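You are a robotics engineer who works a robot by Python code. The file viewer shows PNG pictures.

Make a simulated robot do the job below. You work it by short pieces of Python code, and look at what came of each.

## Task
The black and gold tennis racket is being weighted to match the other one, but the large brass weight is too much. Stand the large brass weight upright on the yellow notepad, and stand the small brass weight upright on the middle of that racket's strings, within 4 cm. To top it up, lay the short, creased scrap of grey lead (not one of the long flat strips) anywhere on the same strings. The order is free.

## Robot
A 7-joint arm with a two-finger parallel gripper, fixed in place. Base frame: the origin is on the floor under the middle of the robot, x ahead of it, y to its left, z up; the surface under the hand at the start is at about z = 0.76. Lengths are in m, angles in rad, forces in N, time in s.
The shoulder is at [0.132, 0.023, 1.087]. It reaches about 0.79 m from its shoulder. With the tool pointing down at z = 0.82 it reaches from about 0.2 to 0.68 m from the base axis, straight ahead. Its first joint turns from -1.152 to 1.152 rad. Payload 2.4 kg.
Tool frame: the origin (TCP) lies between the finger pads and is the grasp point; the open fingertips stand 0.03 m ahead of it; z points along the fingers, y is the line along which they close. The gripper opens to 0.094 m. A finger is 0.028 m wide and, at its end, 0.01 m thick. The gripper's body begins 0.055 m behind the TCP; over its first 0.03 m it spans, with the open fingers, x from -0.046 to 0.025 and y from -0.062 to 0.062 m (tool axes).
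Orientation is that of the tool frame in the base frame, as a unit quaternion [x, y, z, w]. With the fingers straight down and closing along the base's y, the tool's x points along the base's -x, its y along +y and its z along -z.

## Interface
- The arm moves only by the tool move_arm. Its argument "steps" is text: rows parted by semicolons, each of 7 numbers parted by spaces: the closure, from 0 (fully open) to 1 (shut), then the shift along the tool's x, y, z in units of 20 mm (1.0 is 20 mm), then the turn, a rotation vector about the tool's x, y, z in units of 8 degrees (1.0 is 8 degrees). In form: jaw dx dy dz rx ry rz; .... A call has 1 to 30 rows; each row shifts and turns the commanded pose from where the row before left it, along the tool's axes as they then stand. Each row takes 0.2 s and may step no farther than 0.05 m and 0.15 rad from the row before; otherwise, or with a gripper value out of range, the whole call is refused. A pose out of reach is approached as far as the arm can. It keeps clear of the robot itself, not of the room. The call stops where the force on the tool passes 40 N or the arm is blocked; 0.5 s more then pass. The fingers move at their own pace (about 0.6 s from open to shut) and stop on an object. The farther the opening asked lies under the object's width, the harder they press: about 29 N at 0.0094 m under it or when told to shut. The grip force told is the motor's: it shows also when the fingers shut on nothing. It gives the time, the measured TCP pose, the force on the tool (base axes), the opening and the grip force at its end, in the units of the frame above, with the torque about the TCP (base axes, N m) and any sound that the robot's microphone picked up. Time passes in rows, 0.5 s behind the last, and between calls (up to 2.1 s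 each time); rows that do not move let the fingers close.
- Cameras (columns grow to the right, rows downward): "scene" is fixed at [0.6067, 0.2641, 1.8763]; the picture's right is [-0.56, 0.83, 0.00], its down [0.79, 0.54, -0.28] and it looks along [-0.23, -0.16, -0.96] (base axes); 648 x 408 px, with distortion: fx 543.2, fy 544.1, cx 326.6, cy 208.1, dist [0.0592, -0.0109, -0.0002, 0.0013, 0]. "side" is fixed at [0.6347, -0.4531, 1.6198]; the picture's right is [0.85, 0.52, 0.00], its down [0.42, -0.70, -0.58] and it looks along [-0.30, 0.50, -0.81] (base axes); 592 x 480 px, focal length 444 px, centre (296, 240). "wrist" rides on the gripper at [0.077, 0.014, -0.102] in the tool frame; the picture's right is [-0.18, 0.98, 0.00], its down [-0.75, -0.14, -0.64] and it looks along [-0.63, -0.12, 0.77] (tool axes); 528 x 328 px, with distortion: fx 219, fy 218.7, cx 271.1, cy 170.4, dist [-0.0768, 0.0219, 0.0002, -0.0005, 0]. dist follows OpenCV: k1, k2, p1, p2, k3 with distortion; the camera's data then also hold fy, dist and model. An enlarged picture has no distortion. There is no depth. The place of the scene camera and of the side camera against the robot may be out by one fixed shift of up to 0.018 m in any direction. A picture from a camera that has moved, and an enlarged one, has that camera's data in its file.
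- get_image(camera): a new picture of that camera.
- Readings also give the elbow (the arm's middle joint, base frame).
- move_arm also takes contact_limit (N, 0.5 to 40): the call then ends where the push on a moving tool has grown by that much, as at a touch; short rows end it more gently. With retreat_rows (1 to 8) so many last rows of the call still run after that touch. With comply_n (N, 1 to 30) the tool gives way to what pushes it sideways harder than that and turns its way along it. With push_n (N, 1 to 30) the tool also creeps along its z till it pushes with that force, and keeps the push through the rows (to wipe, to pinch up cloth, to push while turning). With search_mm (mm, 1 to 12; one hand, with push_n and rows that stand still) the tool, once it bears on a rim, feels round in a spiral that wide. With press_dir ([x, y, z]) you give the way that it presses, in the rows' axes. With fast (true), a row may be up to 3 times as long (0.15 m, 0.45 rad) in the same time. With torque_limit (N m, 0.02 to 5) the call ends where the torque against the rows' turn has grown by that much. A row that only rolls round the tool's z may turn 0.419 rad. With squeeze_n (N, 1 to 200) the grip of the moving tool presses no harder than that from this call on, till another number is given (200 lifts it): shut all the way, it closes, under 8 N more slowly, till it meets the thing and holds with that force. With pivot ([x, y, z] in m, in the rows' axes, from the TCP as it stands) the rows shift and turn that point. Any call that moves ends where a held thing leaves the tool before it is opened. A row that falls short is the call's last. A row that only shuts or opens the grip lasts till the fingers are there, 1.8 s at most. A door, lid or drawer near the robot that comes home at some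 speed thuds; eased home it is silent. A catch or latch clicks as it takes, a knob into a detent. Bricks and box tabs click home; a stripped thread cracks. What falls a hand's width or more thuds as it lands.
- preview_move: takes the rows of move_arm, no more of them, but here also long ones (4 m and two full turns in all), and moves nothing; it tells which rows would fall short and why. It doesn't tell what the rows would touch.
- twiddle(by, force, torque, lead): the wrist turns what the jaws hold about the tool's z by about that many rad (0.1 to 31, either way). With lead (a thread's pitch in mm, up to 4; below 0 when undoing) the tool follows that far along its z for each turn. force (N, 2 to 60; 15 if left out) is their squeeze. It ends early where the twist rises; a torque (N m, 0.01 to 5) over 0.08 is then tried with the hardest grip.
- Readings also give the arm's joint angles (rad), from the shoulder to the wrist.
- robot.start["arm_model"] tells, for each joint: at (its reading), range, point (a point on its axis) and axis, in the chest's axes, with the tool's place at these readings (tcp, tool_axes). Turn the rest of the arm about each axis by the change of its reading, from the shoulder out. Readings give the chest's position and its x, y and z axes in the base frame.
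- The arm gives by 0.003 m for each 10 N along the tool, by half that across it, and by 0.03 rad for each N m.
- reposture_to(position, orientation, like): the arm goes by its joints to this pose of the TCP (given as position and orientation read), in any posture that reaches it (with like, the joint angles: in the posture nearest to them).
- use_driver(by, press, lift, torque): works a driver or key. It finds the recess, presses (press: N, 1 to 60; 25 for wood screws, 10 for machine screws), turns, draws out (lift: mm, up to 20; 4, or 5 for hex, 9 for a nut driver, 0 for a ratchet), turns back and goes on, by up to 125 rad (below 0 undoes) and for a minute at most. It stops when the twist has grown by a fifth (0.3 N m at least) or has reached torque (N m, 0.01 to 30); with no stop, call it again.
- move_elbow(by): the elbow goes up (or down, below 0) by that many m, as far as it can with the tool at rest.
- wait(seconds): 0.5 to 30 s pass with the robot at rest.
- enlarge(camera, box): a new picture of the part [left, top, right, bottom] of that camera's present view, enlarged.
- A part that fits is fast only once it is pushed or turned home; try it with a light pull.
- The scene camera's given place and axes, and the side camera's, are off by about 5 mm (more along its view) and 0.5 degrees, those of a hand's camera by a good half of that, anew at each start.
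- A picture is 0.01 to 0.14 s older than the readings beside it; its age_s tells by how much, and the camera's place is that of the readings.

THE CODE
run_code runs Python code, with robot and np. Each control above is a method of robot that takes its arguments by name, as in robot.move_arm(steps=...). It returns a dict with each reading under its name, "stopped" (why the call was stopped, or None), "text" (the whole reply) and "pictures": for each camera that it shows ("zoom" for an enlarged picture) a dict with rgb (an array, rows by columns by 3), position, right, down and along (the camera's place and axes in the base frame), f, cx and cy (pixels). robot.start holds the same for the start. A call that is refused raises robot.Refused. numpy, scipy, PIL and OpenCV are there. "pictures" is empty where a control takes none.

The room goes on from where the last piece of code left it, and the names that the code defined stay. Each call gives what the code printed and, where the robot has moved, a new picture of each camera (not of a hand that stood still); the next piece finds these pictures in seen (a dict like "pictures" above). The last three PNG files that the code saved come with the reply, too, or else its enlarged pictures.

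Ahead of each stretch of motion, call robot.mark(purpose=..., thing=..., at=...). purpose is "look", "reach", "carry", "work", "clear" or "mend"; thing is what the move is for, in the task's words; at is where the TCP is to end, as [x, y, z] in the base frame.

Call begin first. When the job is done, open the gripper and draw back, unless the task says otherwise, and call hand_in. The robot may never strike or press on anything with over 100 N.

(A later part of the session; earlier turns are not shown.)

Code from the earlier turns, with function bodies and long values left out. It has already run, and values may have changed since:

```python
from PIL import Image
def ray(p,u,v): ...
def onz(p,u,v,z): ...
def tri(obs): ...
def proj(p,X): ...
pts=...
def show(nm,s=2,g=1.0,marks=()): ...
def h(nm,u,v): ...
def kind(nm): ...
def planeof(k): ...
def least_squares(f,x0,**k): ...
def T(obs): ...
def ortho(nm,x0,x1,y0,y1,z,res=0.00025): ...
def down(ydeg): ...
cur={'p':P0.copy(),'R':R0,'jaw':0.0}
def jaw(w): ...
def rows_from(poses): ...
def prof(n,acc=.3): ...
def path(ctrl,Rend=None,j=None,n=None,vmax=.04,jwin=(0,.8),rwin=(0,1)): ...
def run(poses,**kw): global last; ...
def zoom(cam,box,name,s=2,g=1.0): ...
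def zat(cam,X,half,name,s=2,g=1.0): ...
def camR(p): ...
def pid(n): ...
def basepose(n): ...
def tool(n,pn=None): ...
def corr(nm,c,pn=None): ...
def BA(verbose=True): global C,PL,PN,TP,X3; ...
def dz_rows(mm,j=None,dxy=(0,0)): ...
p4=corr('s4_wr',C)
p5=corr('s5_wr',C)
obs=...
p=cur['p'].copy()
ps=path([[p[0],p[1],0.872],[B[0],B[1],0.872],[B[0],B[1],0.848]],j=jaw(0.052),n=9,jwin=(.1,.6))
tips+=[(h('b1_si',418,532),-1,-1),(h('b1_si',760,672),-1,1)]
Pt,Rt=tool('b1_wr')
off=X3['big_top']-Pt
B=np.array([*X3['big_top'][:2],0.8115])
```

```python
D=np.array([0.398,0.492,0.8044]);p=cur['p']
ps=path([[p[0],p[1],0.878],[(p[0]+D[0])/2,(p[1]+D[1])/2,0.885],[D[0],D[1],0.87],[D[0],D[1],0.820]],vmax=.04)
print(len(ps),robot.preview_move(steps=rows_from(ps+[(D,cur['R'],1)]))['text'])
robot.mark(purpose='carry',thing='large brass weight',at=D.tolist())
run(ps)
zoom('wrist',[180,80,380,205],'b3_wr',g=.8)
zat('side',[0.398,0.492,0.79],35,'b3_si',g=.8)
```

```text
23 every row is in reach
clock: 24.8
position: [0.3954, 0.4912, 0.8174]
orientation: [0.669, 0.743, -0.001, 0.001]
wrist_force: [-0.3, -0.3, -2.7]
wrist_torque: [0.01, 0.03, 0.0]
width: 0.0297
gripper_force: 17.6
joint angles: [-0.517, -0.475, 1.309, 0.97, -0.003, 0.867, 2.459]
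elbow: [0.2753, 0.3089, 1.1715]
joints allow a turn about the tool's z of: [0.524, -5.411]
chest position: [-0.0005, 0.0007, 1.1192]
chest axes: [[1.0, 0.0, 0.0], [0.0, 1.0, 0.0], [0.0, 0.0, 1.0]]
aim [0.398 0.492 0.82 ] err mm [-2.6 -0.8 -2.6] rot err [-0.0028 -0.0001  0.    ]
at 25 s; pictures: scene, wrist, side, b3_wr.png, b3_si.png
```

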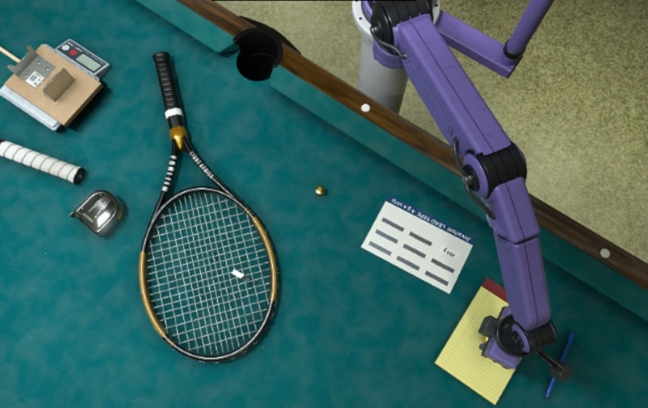

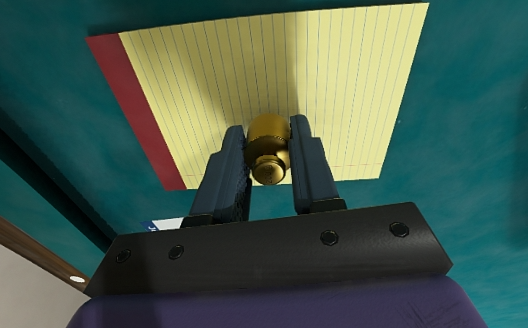

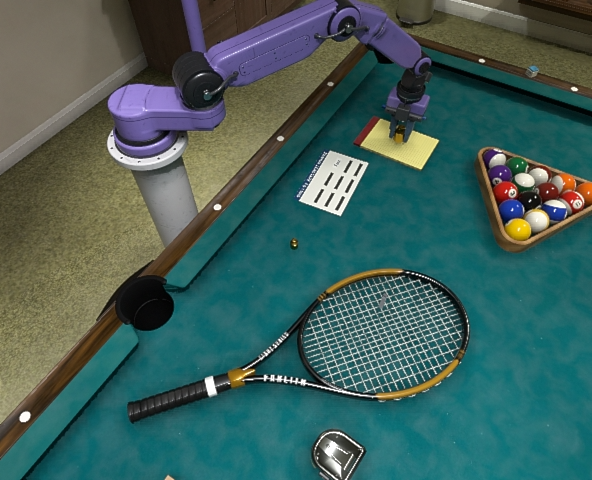

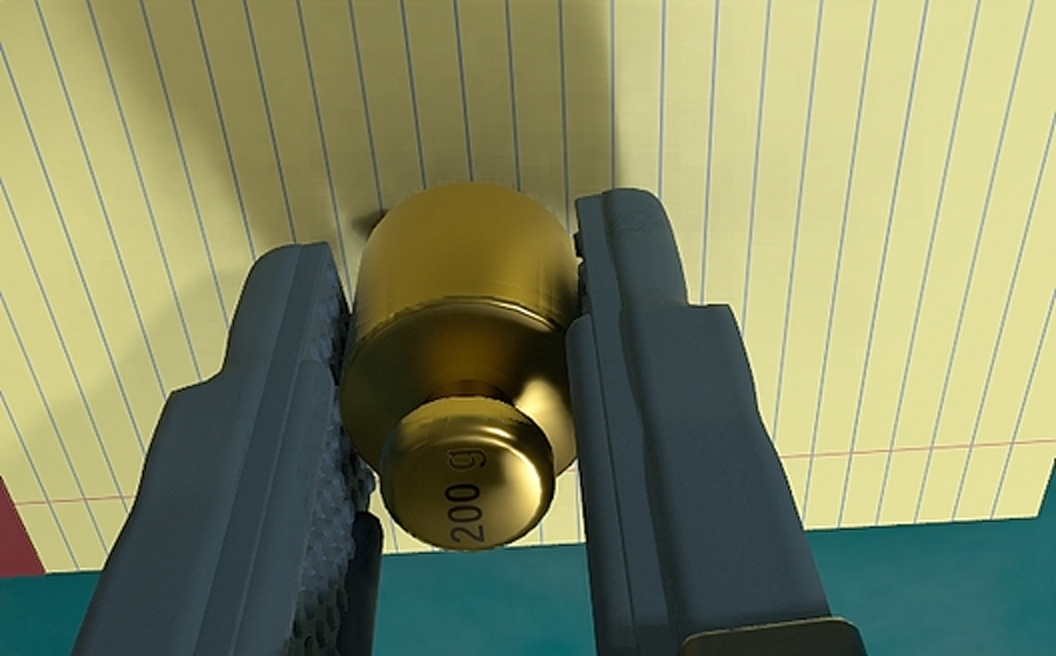

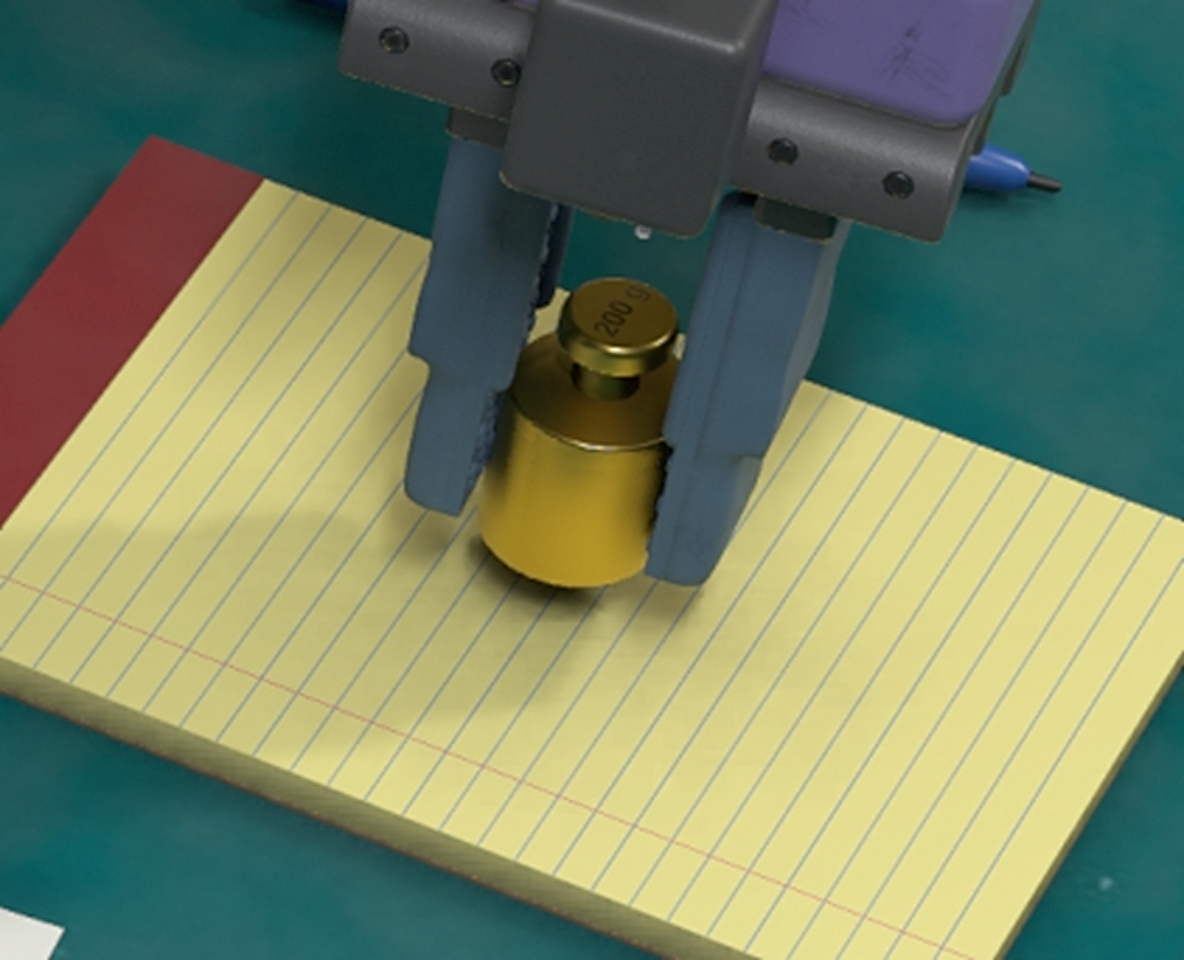

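```python
print(T([h('b3_wr',467,494),h('b3_si',621,312)]),tool('b3_wr')[0])
r=run(dz_rows([-4,-3.5,-2,-1.2,-.8]+[-.6]*12),contact_limit=3.0)
zat('side',[0.398,0.492,0.79],35,'b4_si',s=1,g=.8)
zoom('wrist',[180,80,380,205],'b4_wr',s=1,g=.8)
zat('scene',[0.59,-0.02,0.774],50,'mid_sc')
zat('side',[0.59,-0.02,0.774],45,'mid_si')
a=ortho('mid_sc',.54,.66,-.09,.05,.774,.0002);b=ortho('mid_si',.54,.66,-.09,.05,.774,.0002)
show('b4_si',1)
Image.fromarray(np.hstack([a,b])).save('ortho.png')
```

```text
(array([0.3966, 0.4927, 0.8244]), array([0.0004, 0.0004])) [0.3968 0.4918 0.817 ]
clock: 27.9
position: [0.3952, 0.4911, 0.8047]
orientation: [0.669, 0.743, -0.001, 0.001]
wrist_force: [-0.5, -0.5, -1.0]
wrist_torque: [0.03, -0.03, 0.02]
width: 0.0297
gripper_force: 17.1
joint angles: [-0.524, -0.464, 1.342, 0.951, -0.003, 0.852, 2.457]
elbow: [0.2756, 0.309, 1.1612]
joints allow a turn about the tool's z of: [0.524, -5.411]
chest position: [-0.0005, 0.0007, 1.1192]
chest axes: [[1.0, 0.0, 0.0], [0.0, 1.0, 0.0], [0.0, 0.0, 1.0]]
stopped in row 13: the force on the tool changed by as much as was asked; the commanded pose now lies on the row's line, as far along as the tool got
aim [0.398  0.492  0.8013] err mm [-2.8 -0.9  3.4] rot err [-0.0028 -0.0001  0.    ]
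at 28 s; pictures: scene, wrist, side, mid_si.png, b4_si.png, ortho.png
```

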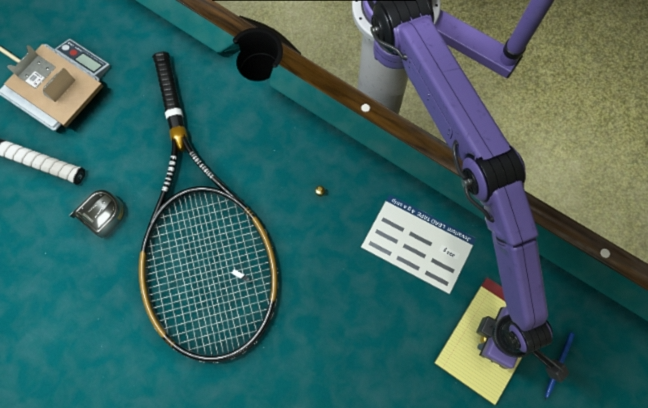

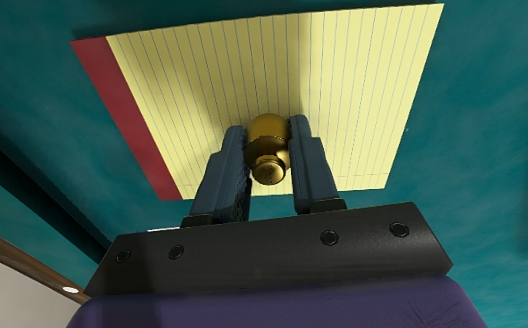

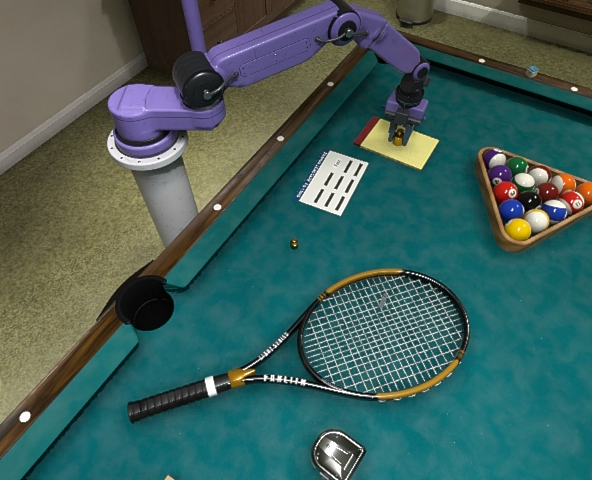

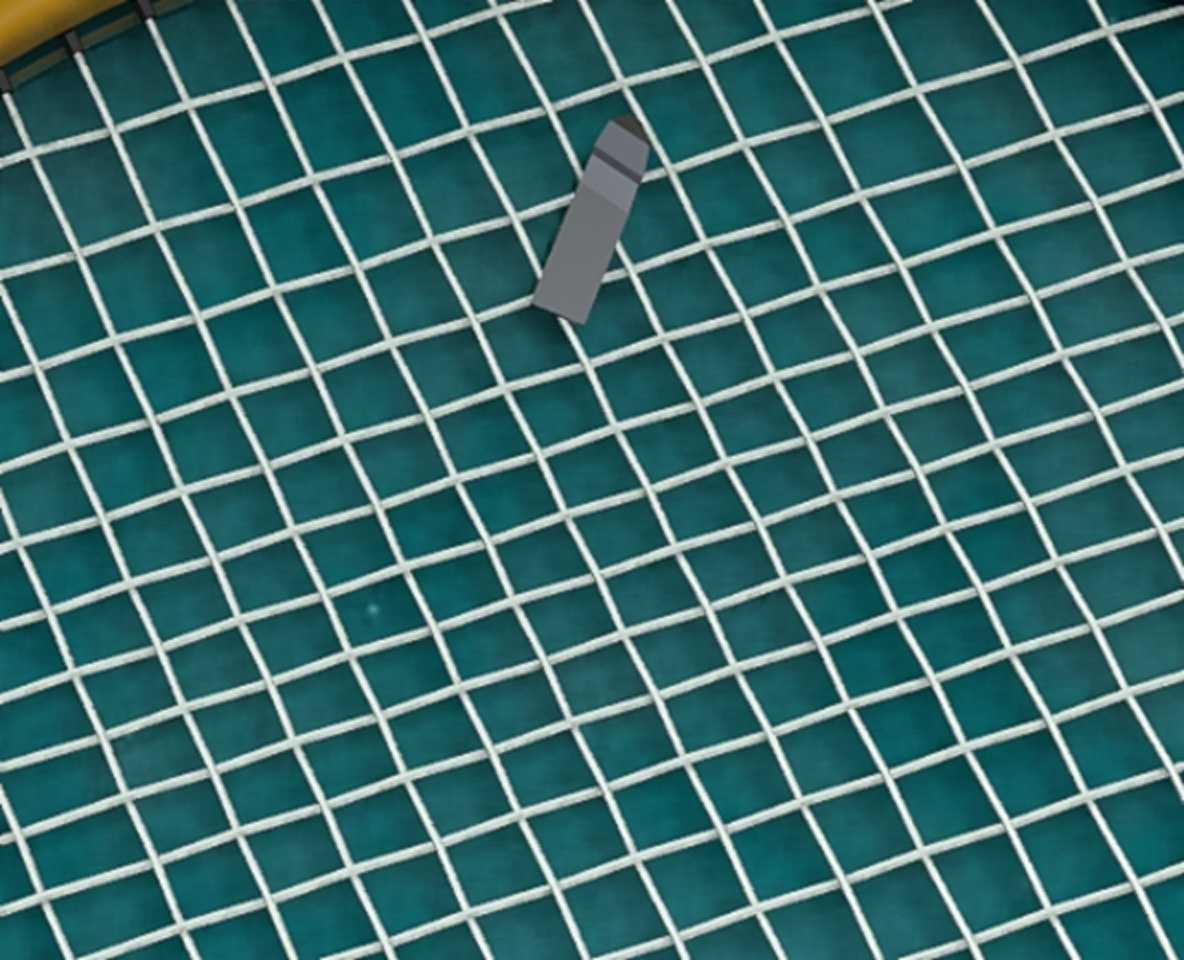

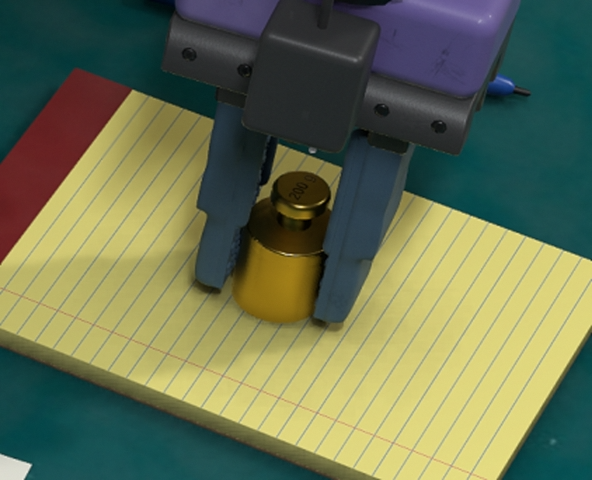

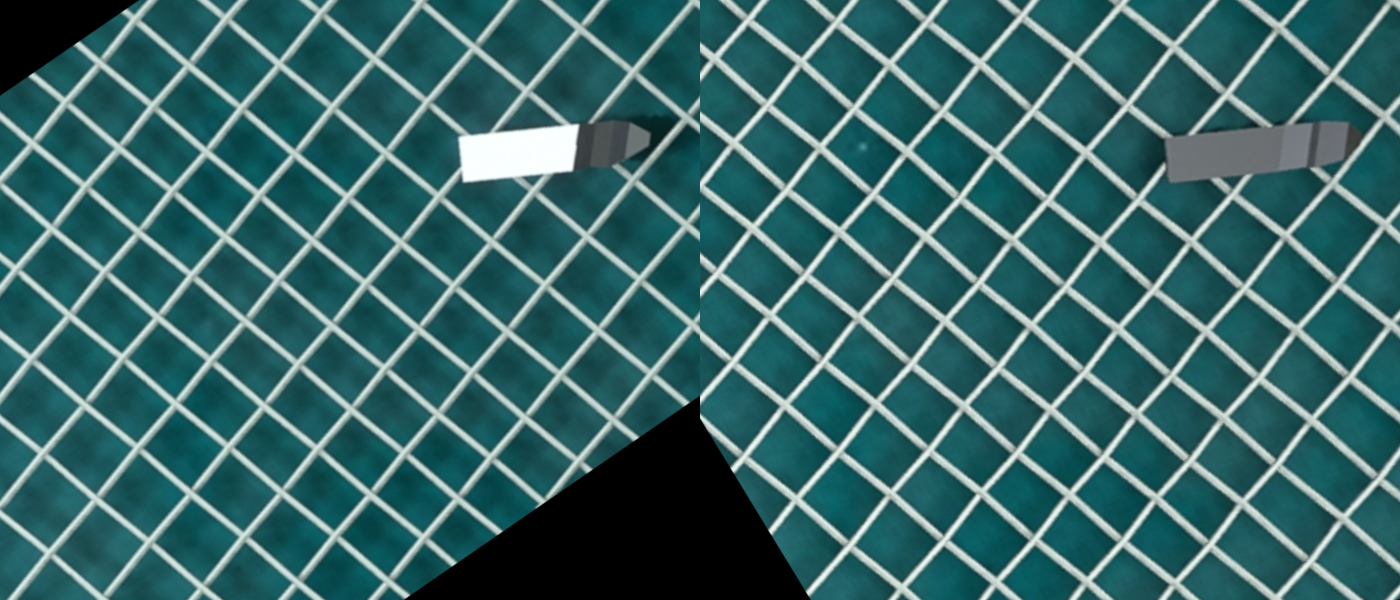

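```python
cur['p']=tool('b4_wr')[0].copy();p=cur['p'].copy();print(p)
robot.mark(purpose='clear',thing='large brass weight',at=p.tolist())
run([(p,cur['R'],jaw(0.046))])
Sg=np.array([*X3['small_top'][:2],0.794])
ps=path([[p[0],p[1],0.85],[p[0],p[1],0.89],[(p[0]+Sg[0])/2,(p[1]+Sg[1])/2,0.885],[Sg[0],Sg[1],0.865],[Sg[0],Sg[1],0.820]],j=jaw(0.038),jwin=(.3,.8))
print(len(ps),robot.preview_move(steps=rows_from(ps))['text']);print(np.array([q for q,_,_ in ps[:8]])-p)
robot.mark(purpose='reach',thing='small brass weight',at=Sg.tolist())
run(ps)
zoom('wrist',[200,75,350,168],'m1_wr',g=.7)
zat('side',[Sg[0],Sg[1],0.785],30,'m1_si',g=.7)
zat('side',[0.398,0.492,0.79],45,'b5_si',s=1,g=.8)
```

```text
[0.3963 0.491  0.8052]
clock: 28.6
position: [0.3953, 0.4911, 0.8048]
orientation: [0.669, 0.743, -0.001, 0.001]
wrist_force: [-0.4, 0.4, -0.3]
mean force: [0.06, 0.15, -0.33]
wrist_torque: [-0.04, 0.01, 0.04]
width: 0.0455
gripper_force: 0.1
joint angles: [-0.524, -0.464, 1.34, 0.951, -0.003, 0.85, 2.457]
elbow: [0.2756, 0.309, 1.1612]
joints allow a turn about the tool's z of: [0.524, -5.411]
chest position: [-0.0005, 0.0007, 1.1192]
chest axes: [[1.0, 0.0, 0.0], [0.0, 1.0, 0.0], [0.0, 0.0, 1.0]]
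aim [0.3963 0.491  0.8052] err mm [-0.9726  0.1343 -0.3852] rot err [-0.0028 -0.0001  0.    ]
20 every row is in reach
[[ 0.      0.      0.0032]
 [ 0.     -0.      0.0128]
 [ 0.      0.      0.0289]
 [-0.      0.      0.0514]
 [-0.0015 -0.0103  0.075 ]
 [-0.0066 -0.0446  0.0812]
 [-0.0123 -0.0827  0.0826]
 [-0.0179 -0.1208  0.0821]]
clock: 33.1
position: [0.3304, 0.0514, 0.8203]
orientation: [0.668, 0.744, 0.001, 0.0]
wrist_force: [0.5, -0.1, 0.1]
wrist_torque: [-0.02, 0.0, -0.02]
width: 0.0393
gripper_force: 0.1
joint angles: [0.723, -1.272, 0.876, 2.26, 0.031, 0.005, 1.983]
elbow: [0.3052, 0.0368, 1.2872]
joints allow a turn about the tool's z of: [3.84, -6.283]
chest position: [-0.0005, 0.0007, 1.1192]
chest axes: [[1.0, 0.0, 0.0], [0.0, 1.0, 0.0], [0.0, 0.0, 1.0]]
aim [0.331  0.0503 0.82  ] err mm [-0.5572  1.1242  0.3   ] rot err [ 0.0015 -0.0013  0.0028]
at 33 s; pictures: scene, wrist, side, m1_wr.png, m1_si.png, b5_si.png
```

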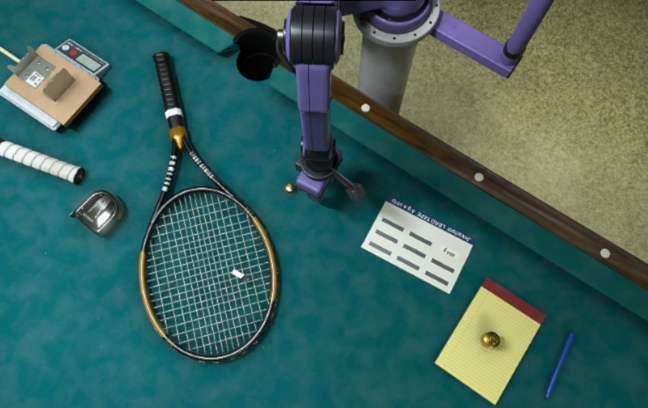

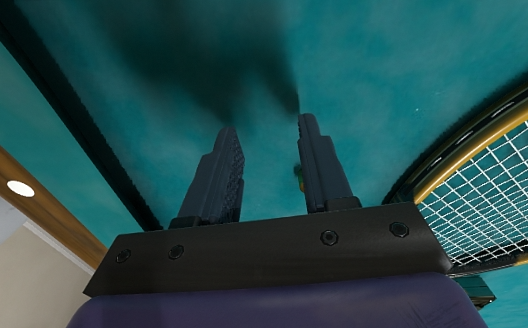

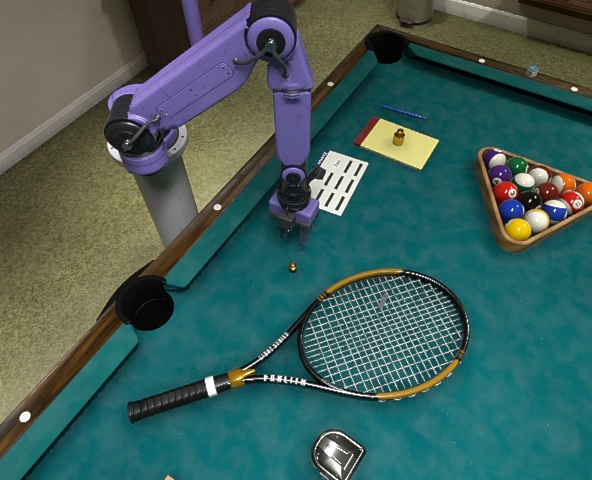

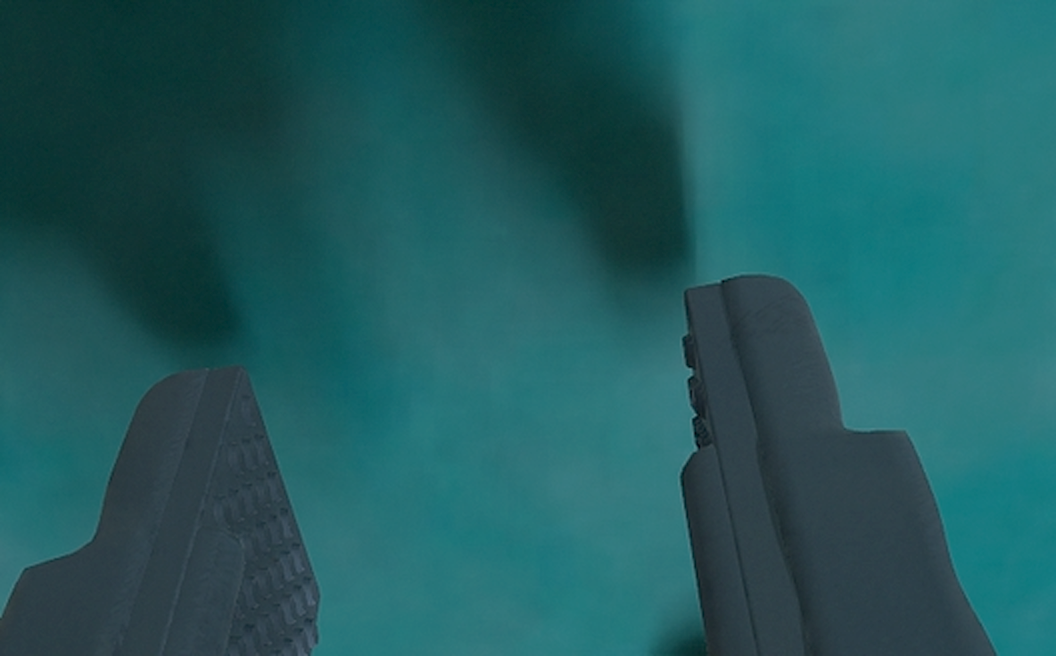

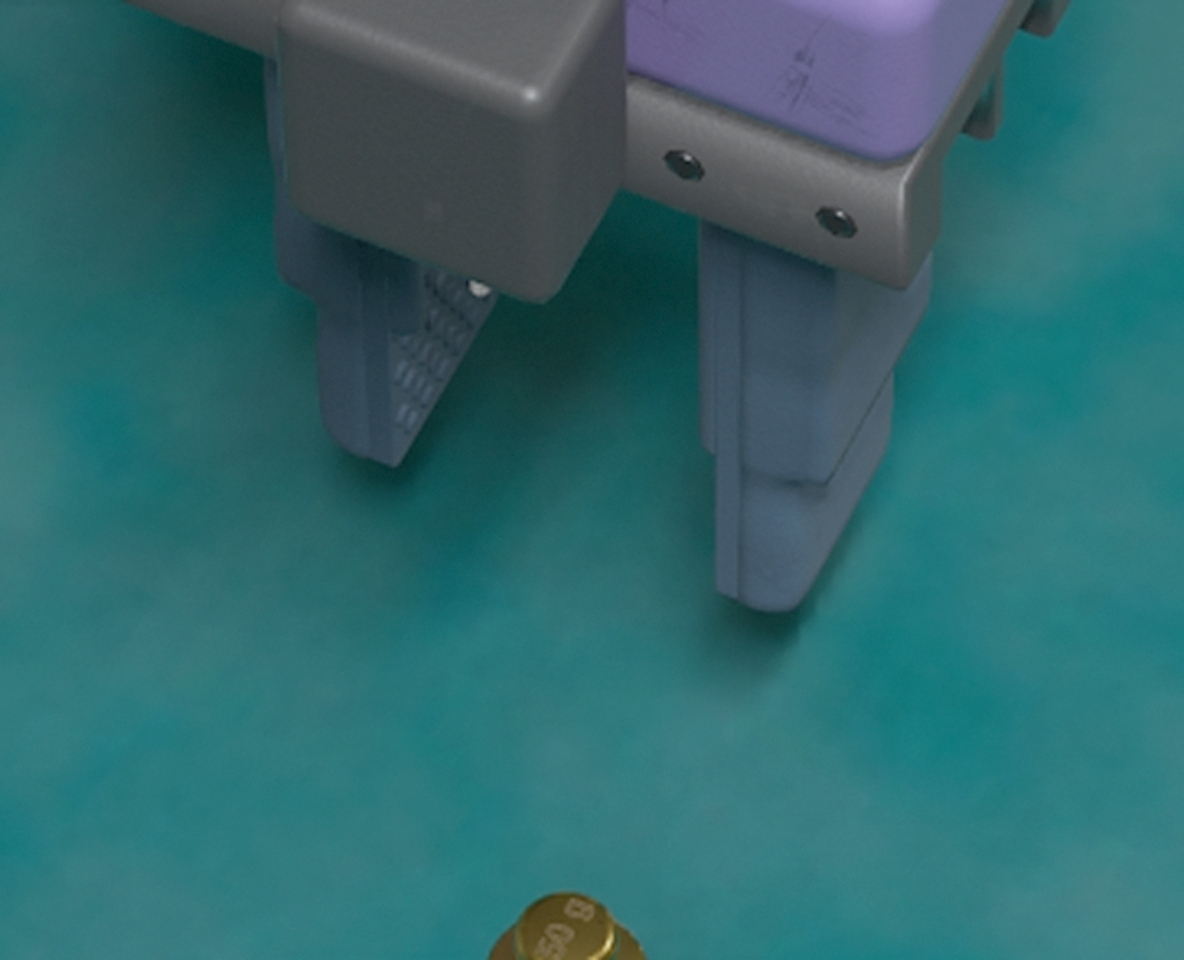

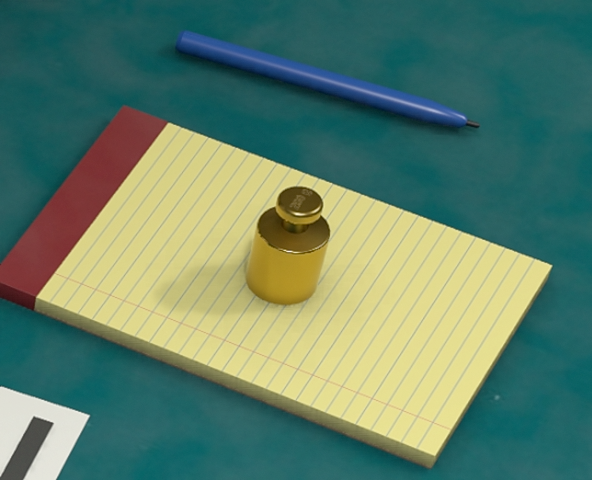

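```python
zoom('scene',[270,173,310,201],'m2_sc')
zoom('side',[274,251,312,281],'m2_si')
zoom('wrist',[270,150,340,200],'m2_wr',g=.7)
```

```text
at 33 s; pictures: m2_sc.png, m2_si.png, m2_wr.png
```

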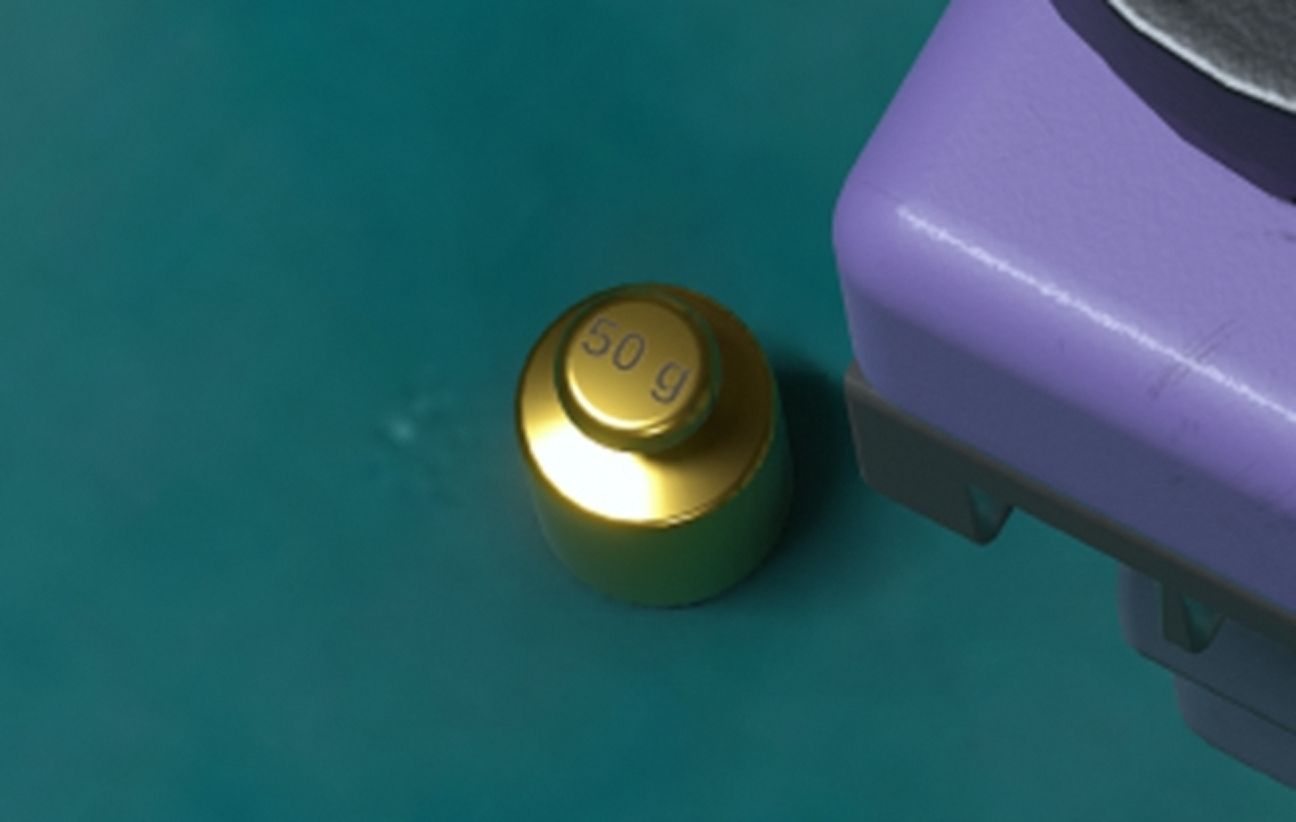

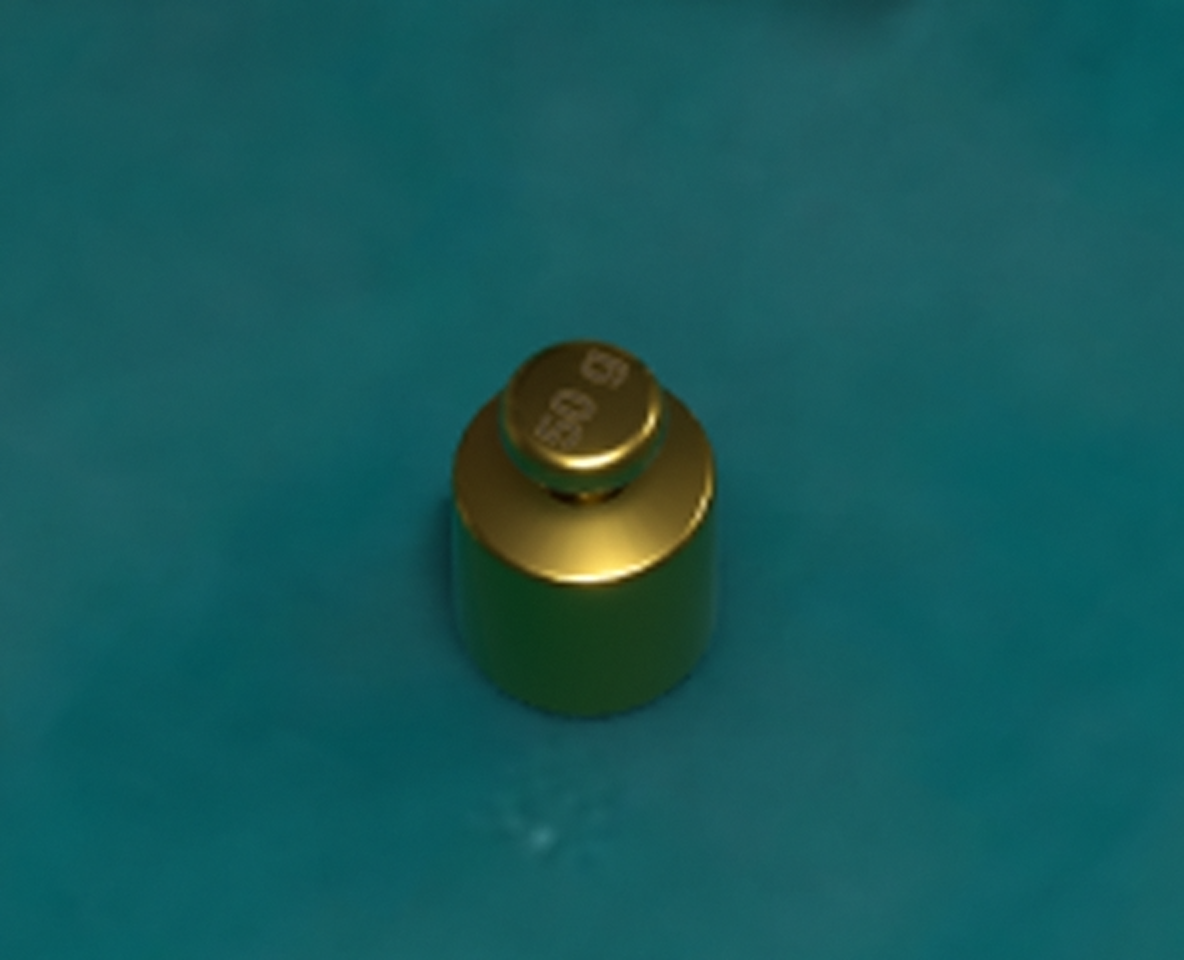

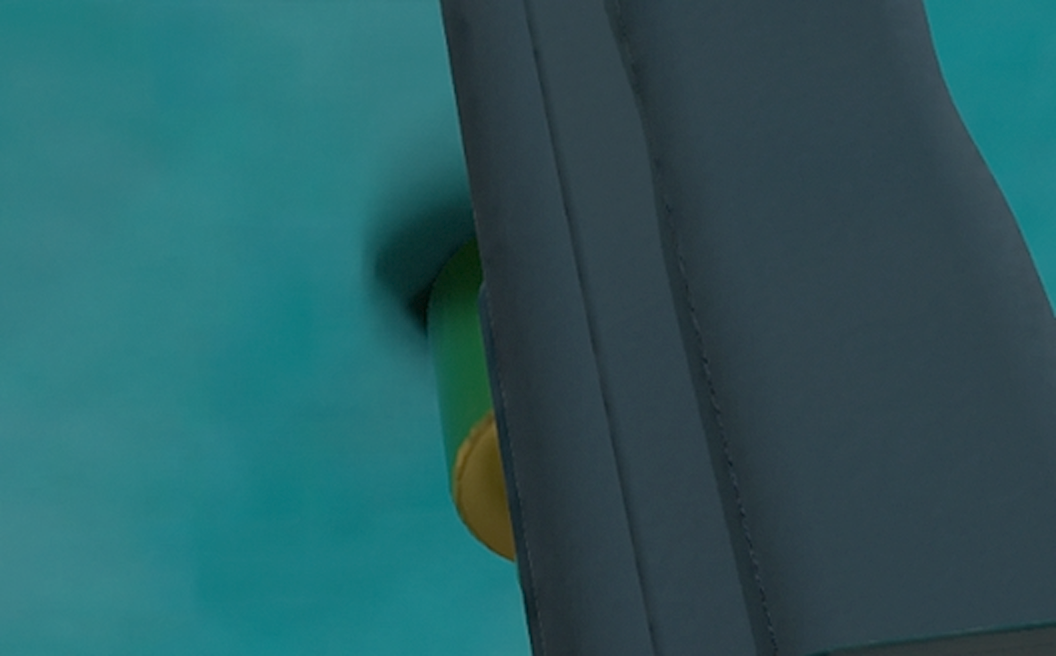

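```python
X,e=T([h('m2_sc',635,361),h('m2_si',583,399)]);print(X,e,X-X3['small_top'])
assert abs(X[2]-.7878)<.002
cur['p']=tool('m1_wr')[0].copy();p=cur['p'].copy();print(p)
Sg=np.array([X[0],X[1],0.794])
ps=path([[Sg[0]-.002,Sg[1]+.015,0.838],[Sg[0],Sg[1],0.814]],n=6)
print(robot.preview_move(steps=rows_from(ps))['text'])
robot.mark(purpose='reach',thing='small brass weight',at=Sg.tolist())
run(ps)
zoom('wrist',[200,75,350,168],'m3_wr',g=.7)
zat('side',[Sg[0],Sg[1],0.785],30,'m3_si',g=.7)
```

```text
[ 0.3616 -0.0062  0.7881] [0.0001 0.0001] [ 0.0307 -0.0564  0.0004]
[0.3307 0.052  0.8199]
every row is in reach
clock: 34.6
position: [0.3617, -0.0056, 0.8137]
orientation: [0.668, 0.744, 0.001, -0.001]
wrist_force: [0.1, -0.7, -0.3]
wrist_torque: [-0.02, 0.02, 0.01]
width: 0.0393
gripper_force: 0.1
joint angles: [0.922, -1.265, 0.911, 2.136, 0.031, 0.094, 1.777]
elbow: [0.313, -0.0237, 1.2771]
joints allow a turn about the tool's z of: [4.014, -4.712]
chest position: [-0.0005, 0.0007, 1.1192]
chest axes: [[1.0, 0.0, 0.0], [0.0, 1.0, 0.0], [0.0, 0.0, 1.0]]
aim [ 0.3616 -0.0062  0.814 ] err mm [ 0.0822  0.5557 -0.3   ] rot err [0.0028 0.0001 0.0028]
at 35 s; pictures: scene, wrist, side, m3_wr.png, m3_si.png
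```

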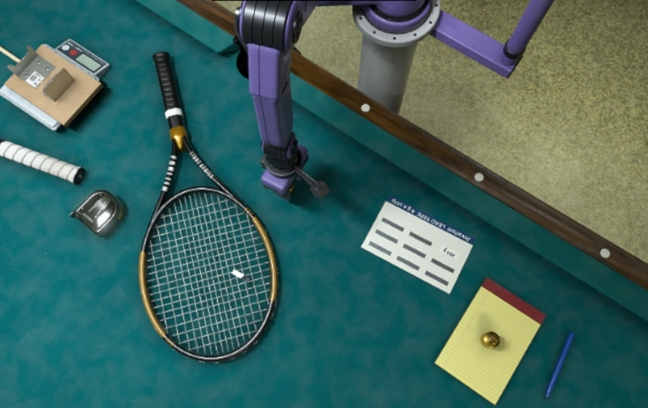

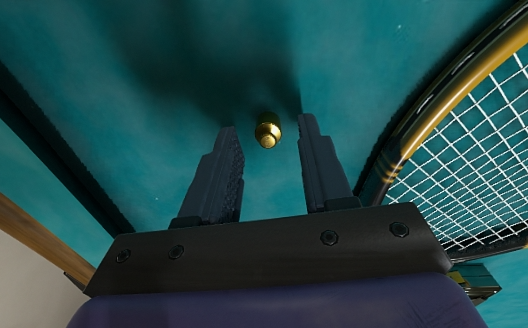

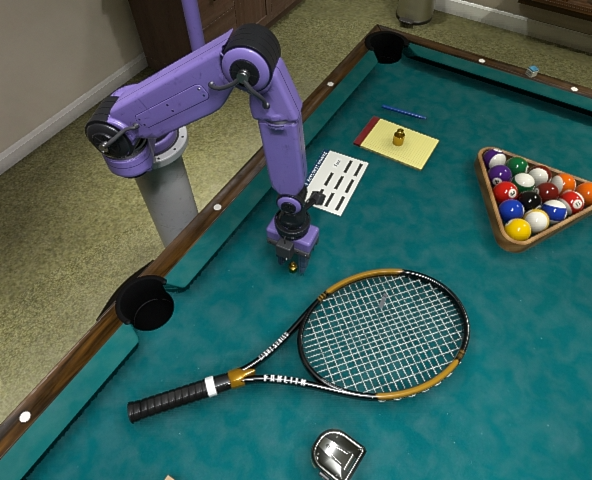

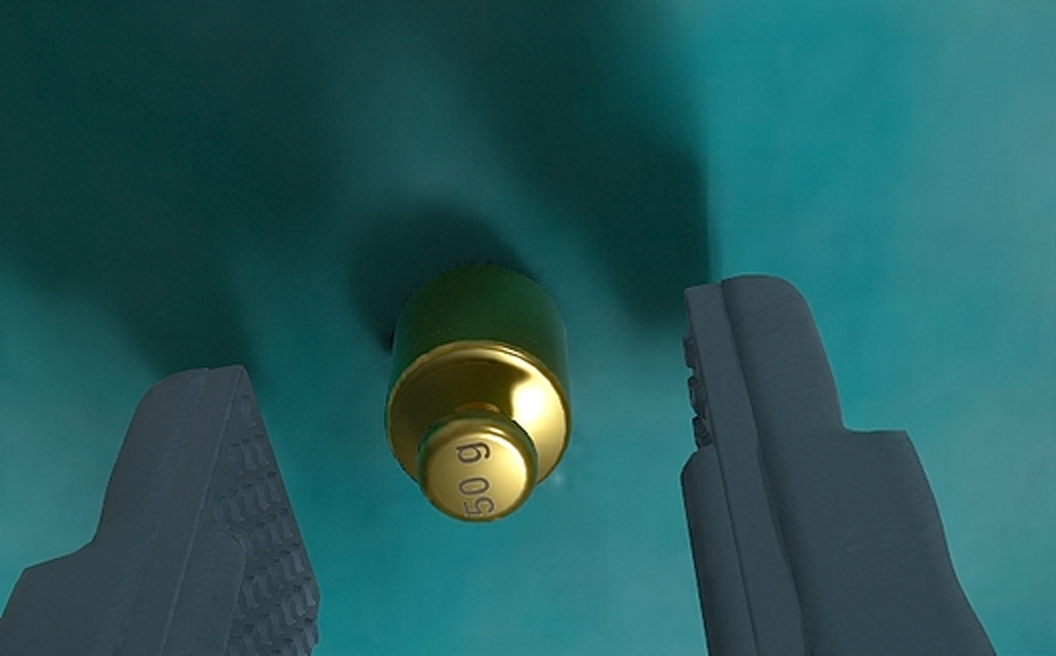

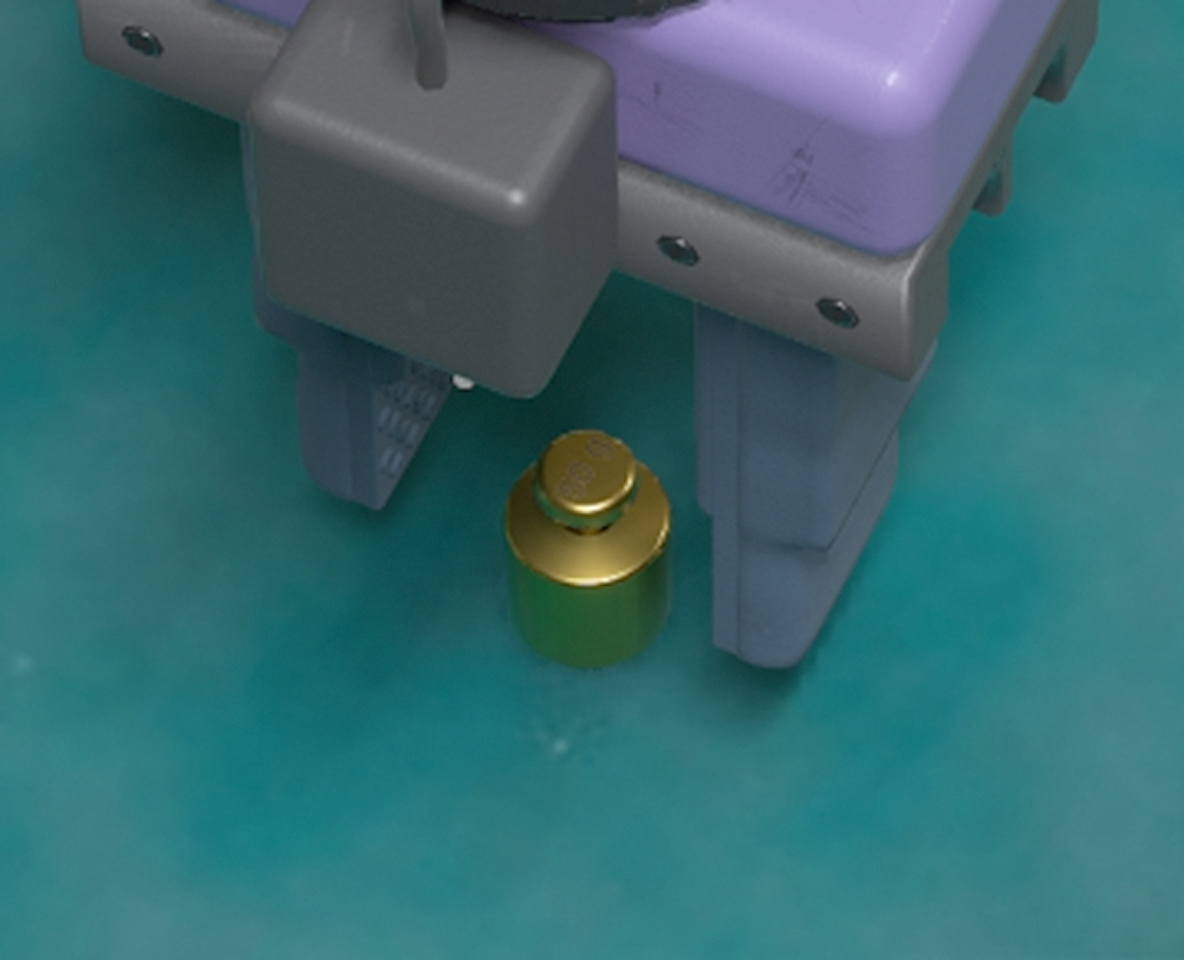

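```python
X2,e=T([h('m3_wr',475,477),h('m3_si',587,469)]);Pt=tool('m3_wr')[0];print(X2,e,Pt,X2-Pt)
assert np.linalg.norm((X2-Pt)[:2])<.003
cur['p']=Pt.copy()
run(path([[X2[0],X2[1],0.794]],n=3,j=jaw(.031)))
r=run([(cur['p'],cur['R'],1.0)],squeeze_n=12)
zoom('wrist',[200,85,350,178],'m4_wr',g=.7)
zat('side',[Sg[0],Sg[1],0.785],30,'m4_si',g=.7)
print(tool('m4_wr')[0])
```

```text
[ 0.3613 -0.0057  0.7872] [0.0001 0.0001] [ 0.3624 -0.0057  0.8134] [-0.0012 -0.     -0.0262]
clock: 35.5
position: [0.3611, -0.0055, 0.7938]
orientation: [0.668, 0.744, 0.002, -0.001]
wrist_force: [1.3, 0.7, -0.1]
wrist_torque: [-0.02, 0.01, 0.0]
width: 0.0324
gripper_force: 0.0
joint angles: [0.92, -1.265, 0.983, 2.108, 0.051, 0.047, 1.761]
elbow: [0.3236, -0.0203, 1.2568]
joints allow a turn about the tool's z of: [4.014, -6.283]
chest position: [-0.0005, 0.0007, 1.1192]
chest axes: [[1.0, 0.0, 0.0], [0.0, 1.0, 0.0], [0.0, 0.0, 1.0]]
aim [ 0.3613 -0.0057  0.794 ] err mm [-0.1571  0.2257 -0.2   ] rot err [ 0.0043 -0.0012  0.0028]
clock: 37.1
position: [0.3601, -0.0061, 0.7938]
orientation: [0.668, 0.744, 0.002, -0.001]
wrist_force: [-0.1, -0.2, 0.3]
mean force: [-0.03, 0.06, 0.08]
wrist_torque: [0.0, 0.01, 0.0]
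width: 0.0179
gripper_force: 10.6
joint angles: [0.922, -1.267, 0.983, 2.112, 0.052, 0.045, 1.759]
elbow: [0.3221, -0.0199, 1.2567]
joints allow a turn about the tool's z of: [4.014, -6.283]
chest position: [-0.0005, 0.0007, 1.1192]
chest axes: [[1.0, 0.0, 0.0], [0.0, 1.0, 0.0], [0.0, 0.0, 1.0]]
aim [ 0.3613 -0.0057  0.794 ] err mm [-1.1571 -0.3743 -0.2   ] rot err [ 0.0043 -0.0012  0.0028]
[ 0.3602 -0.0064  0.794 ]
at 37 s; pictures: scene, wrist, side, m4_wr.png, m4_si.png
```

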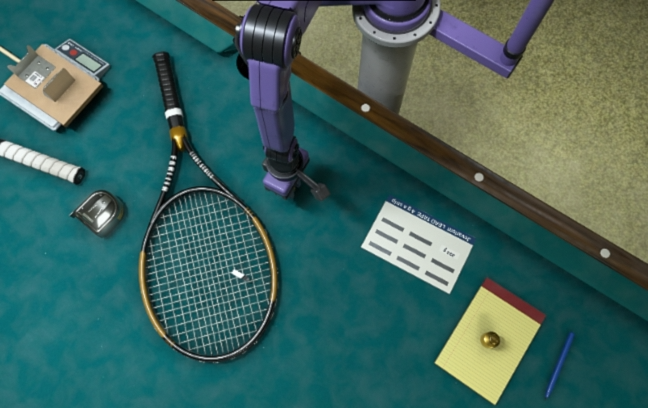

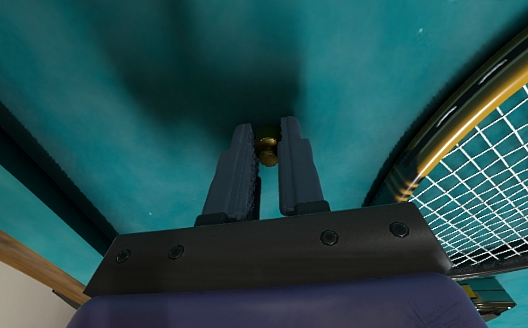

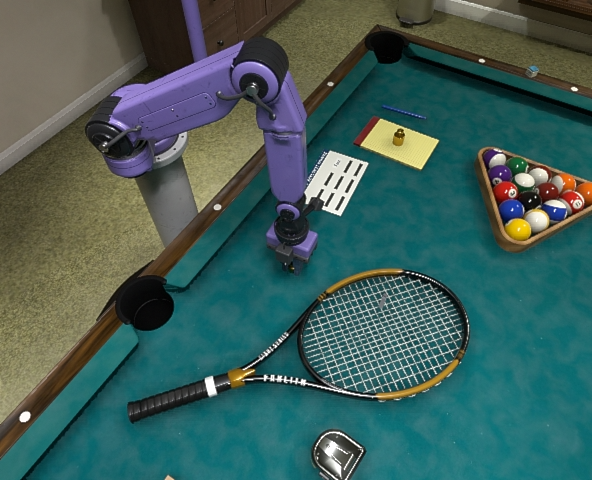

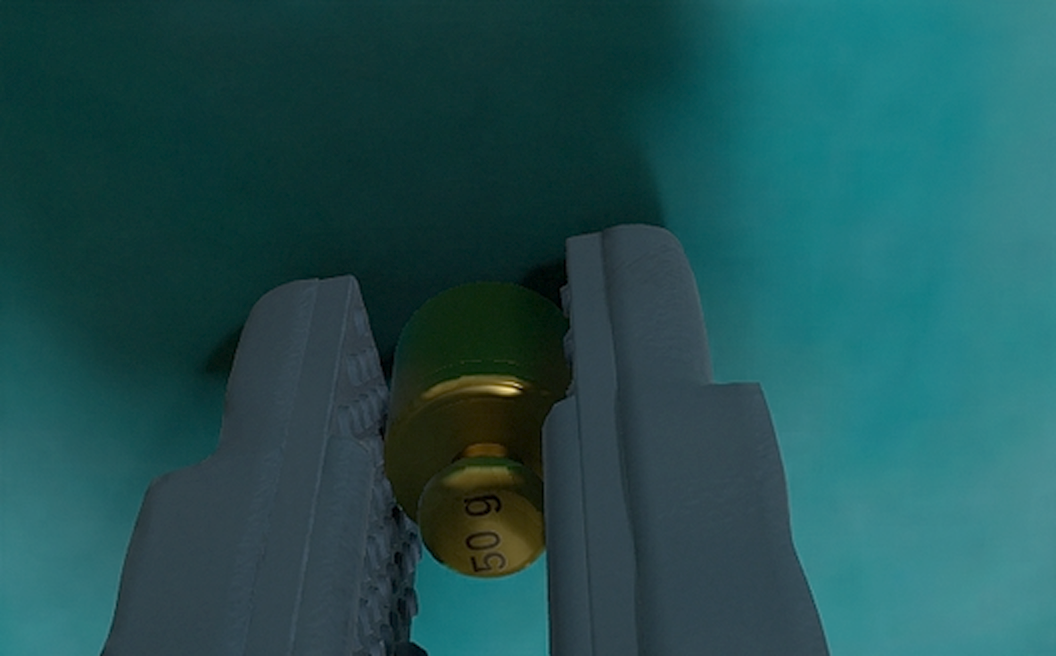

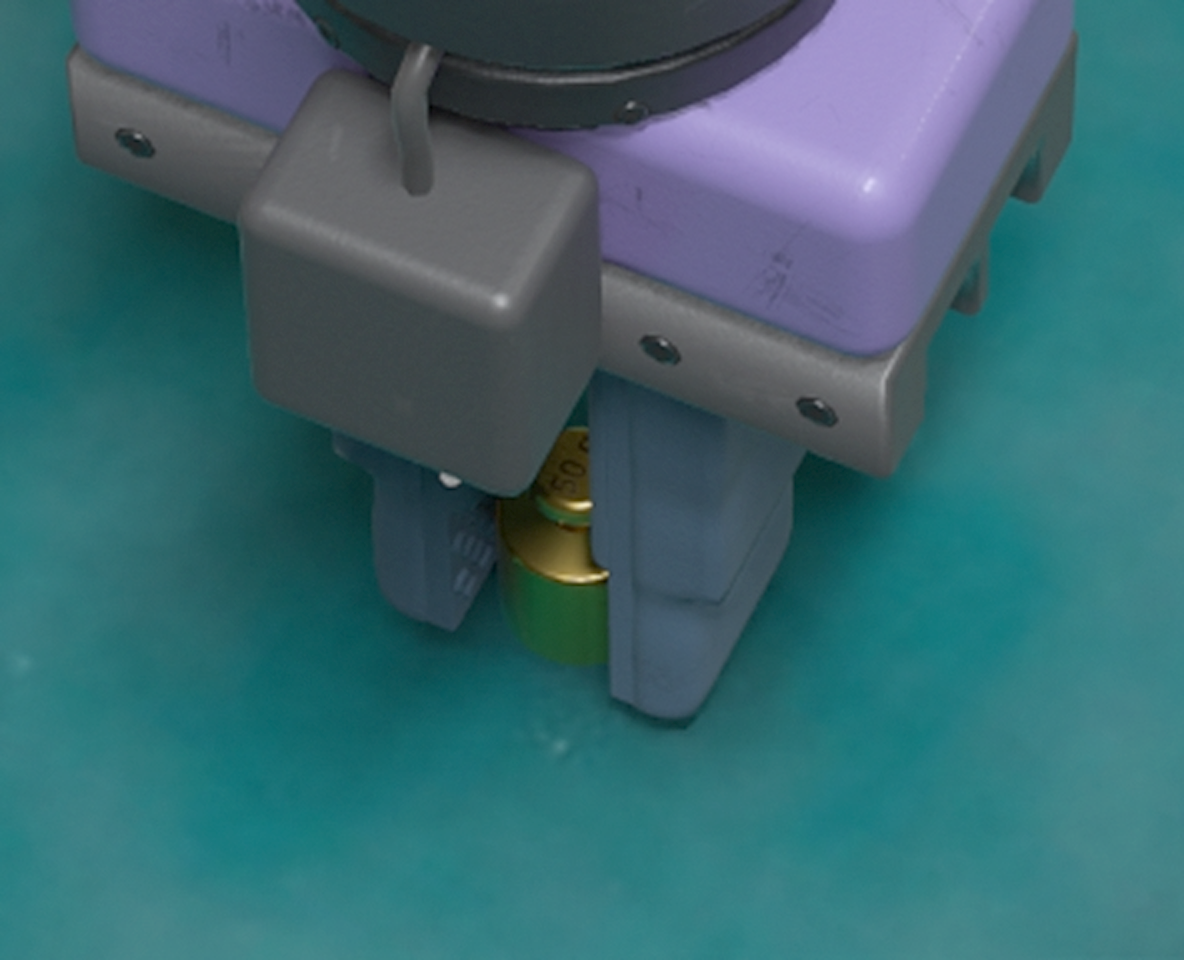

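```python
cur['p']=tool('m4_wr')[0].copy();p=cur['p'].copy()
D=np.array([0.6042,-0.0388,0.809])
ps=path([[p[0],p[1],0.868],[(p[0]+D[0])/2,(p[1]+D[1])/2,0.872],[D[0],D[1],0.862],[D[0],D[1],0.824]],vmax=.035)
print(len(ps),robot.preview_move(steps=rows_from(ps))['text'])
robot.mark(purpose='carry',thing='small brass weight',at=D.tolist())
run(ps)
zoom('wrist',[200,85,350,178],'m5_wr',g=.7)
zat('side',[0.6,-0.035,0.79],35,'m5_si',g=.7)
print(tool('m5_wr')[0])
```

```text
13 every row is in reach
clock: 40.0
position: [0.6054, -0.0379, 0.8233]
orientation: [0.668, 0.744, 0.001, 0.0]
wrist_force: [-0.2, 0.3, -1.1]
wrist_torque: [0.0, 0.02, 0.02]
width: 0.0179
gripper_force: 9.9
joint angles: [0.606, -0.684, 1.244, 1.093, 0.003, 0.805, 1.541]
elbow: [0.3911, -0.0544, 1.1887]
joints allow a turn about the tool's z of: [1.571, -4.538]
chest position: [-0.0005, 0.0007, 1.1192]
chest axes: [[1.0, 0.0, 0.0], [0.0, 1.0, 0.0], [0.0, 0.0, 1.0]]
aim [ 0.6042 -0.0388  0.824 ] err mm [ 1.2  0.9 -0.7] rot err [ 0.0015 -0.0013  0.0028]
[ 0.6063 -0.0378  0.8229]
at 40 s; pictures: scene, wrist, side, m5_wr.png, m5_si.png
```

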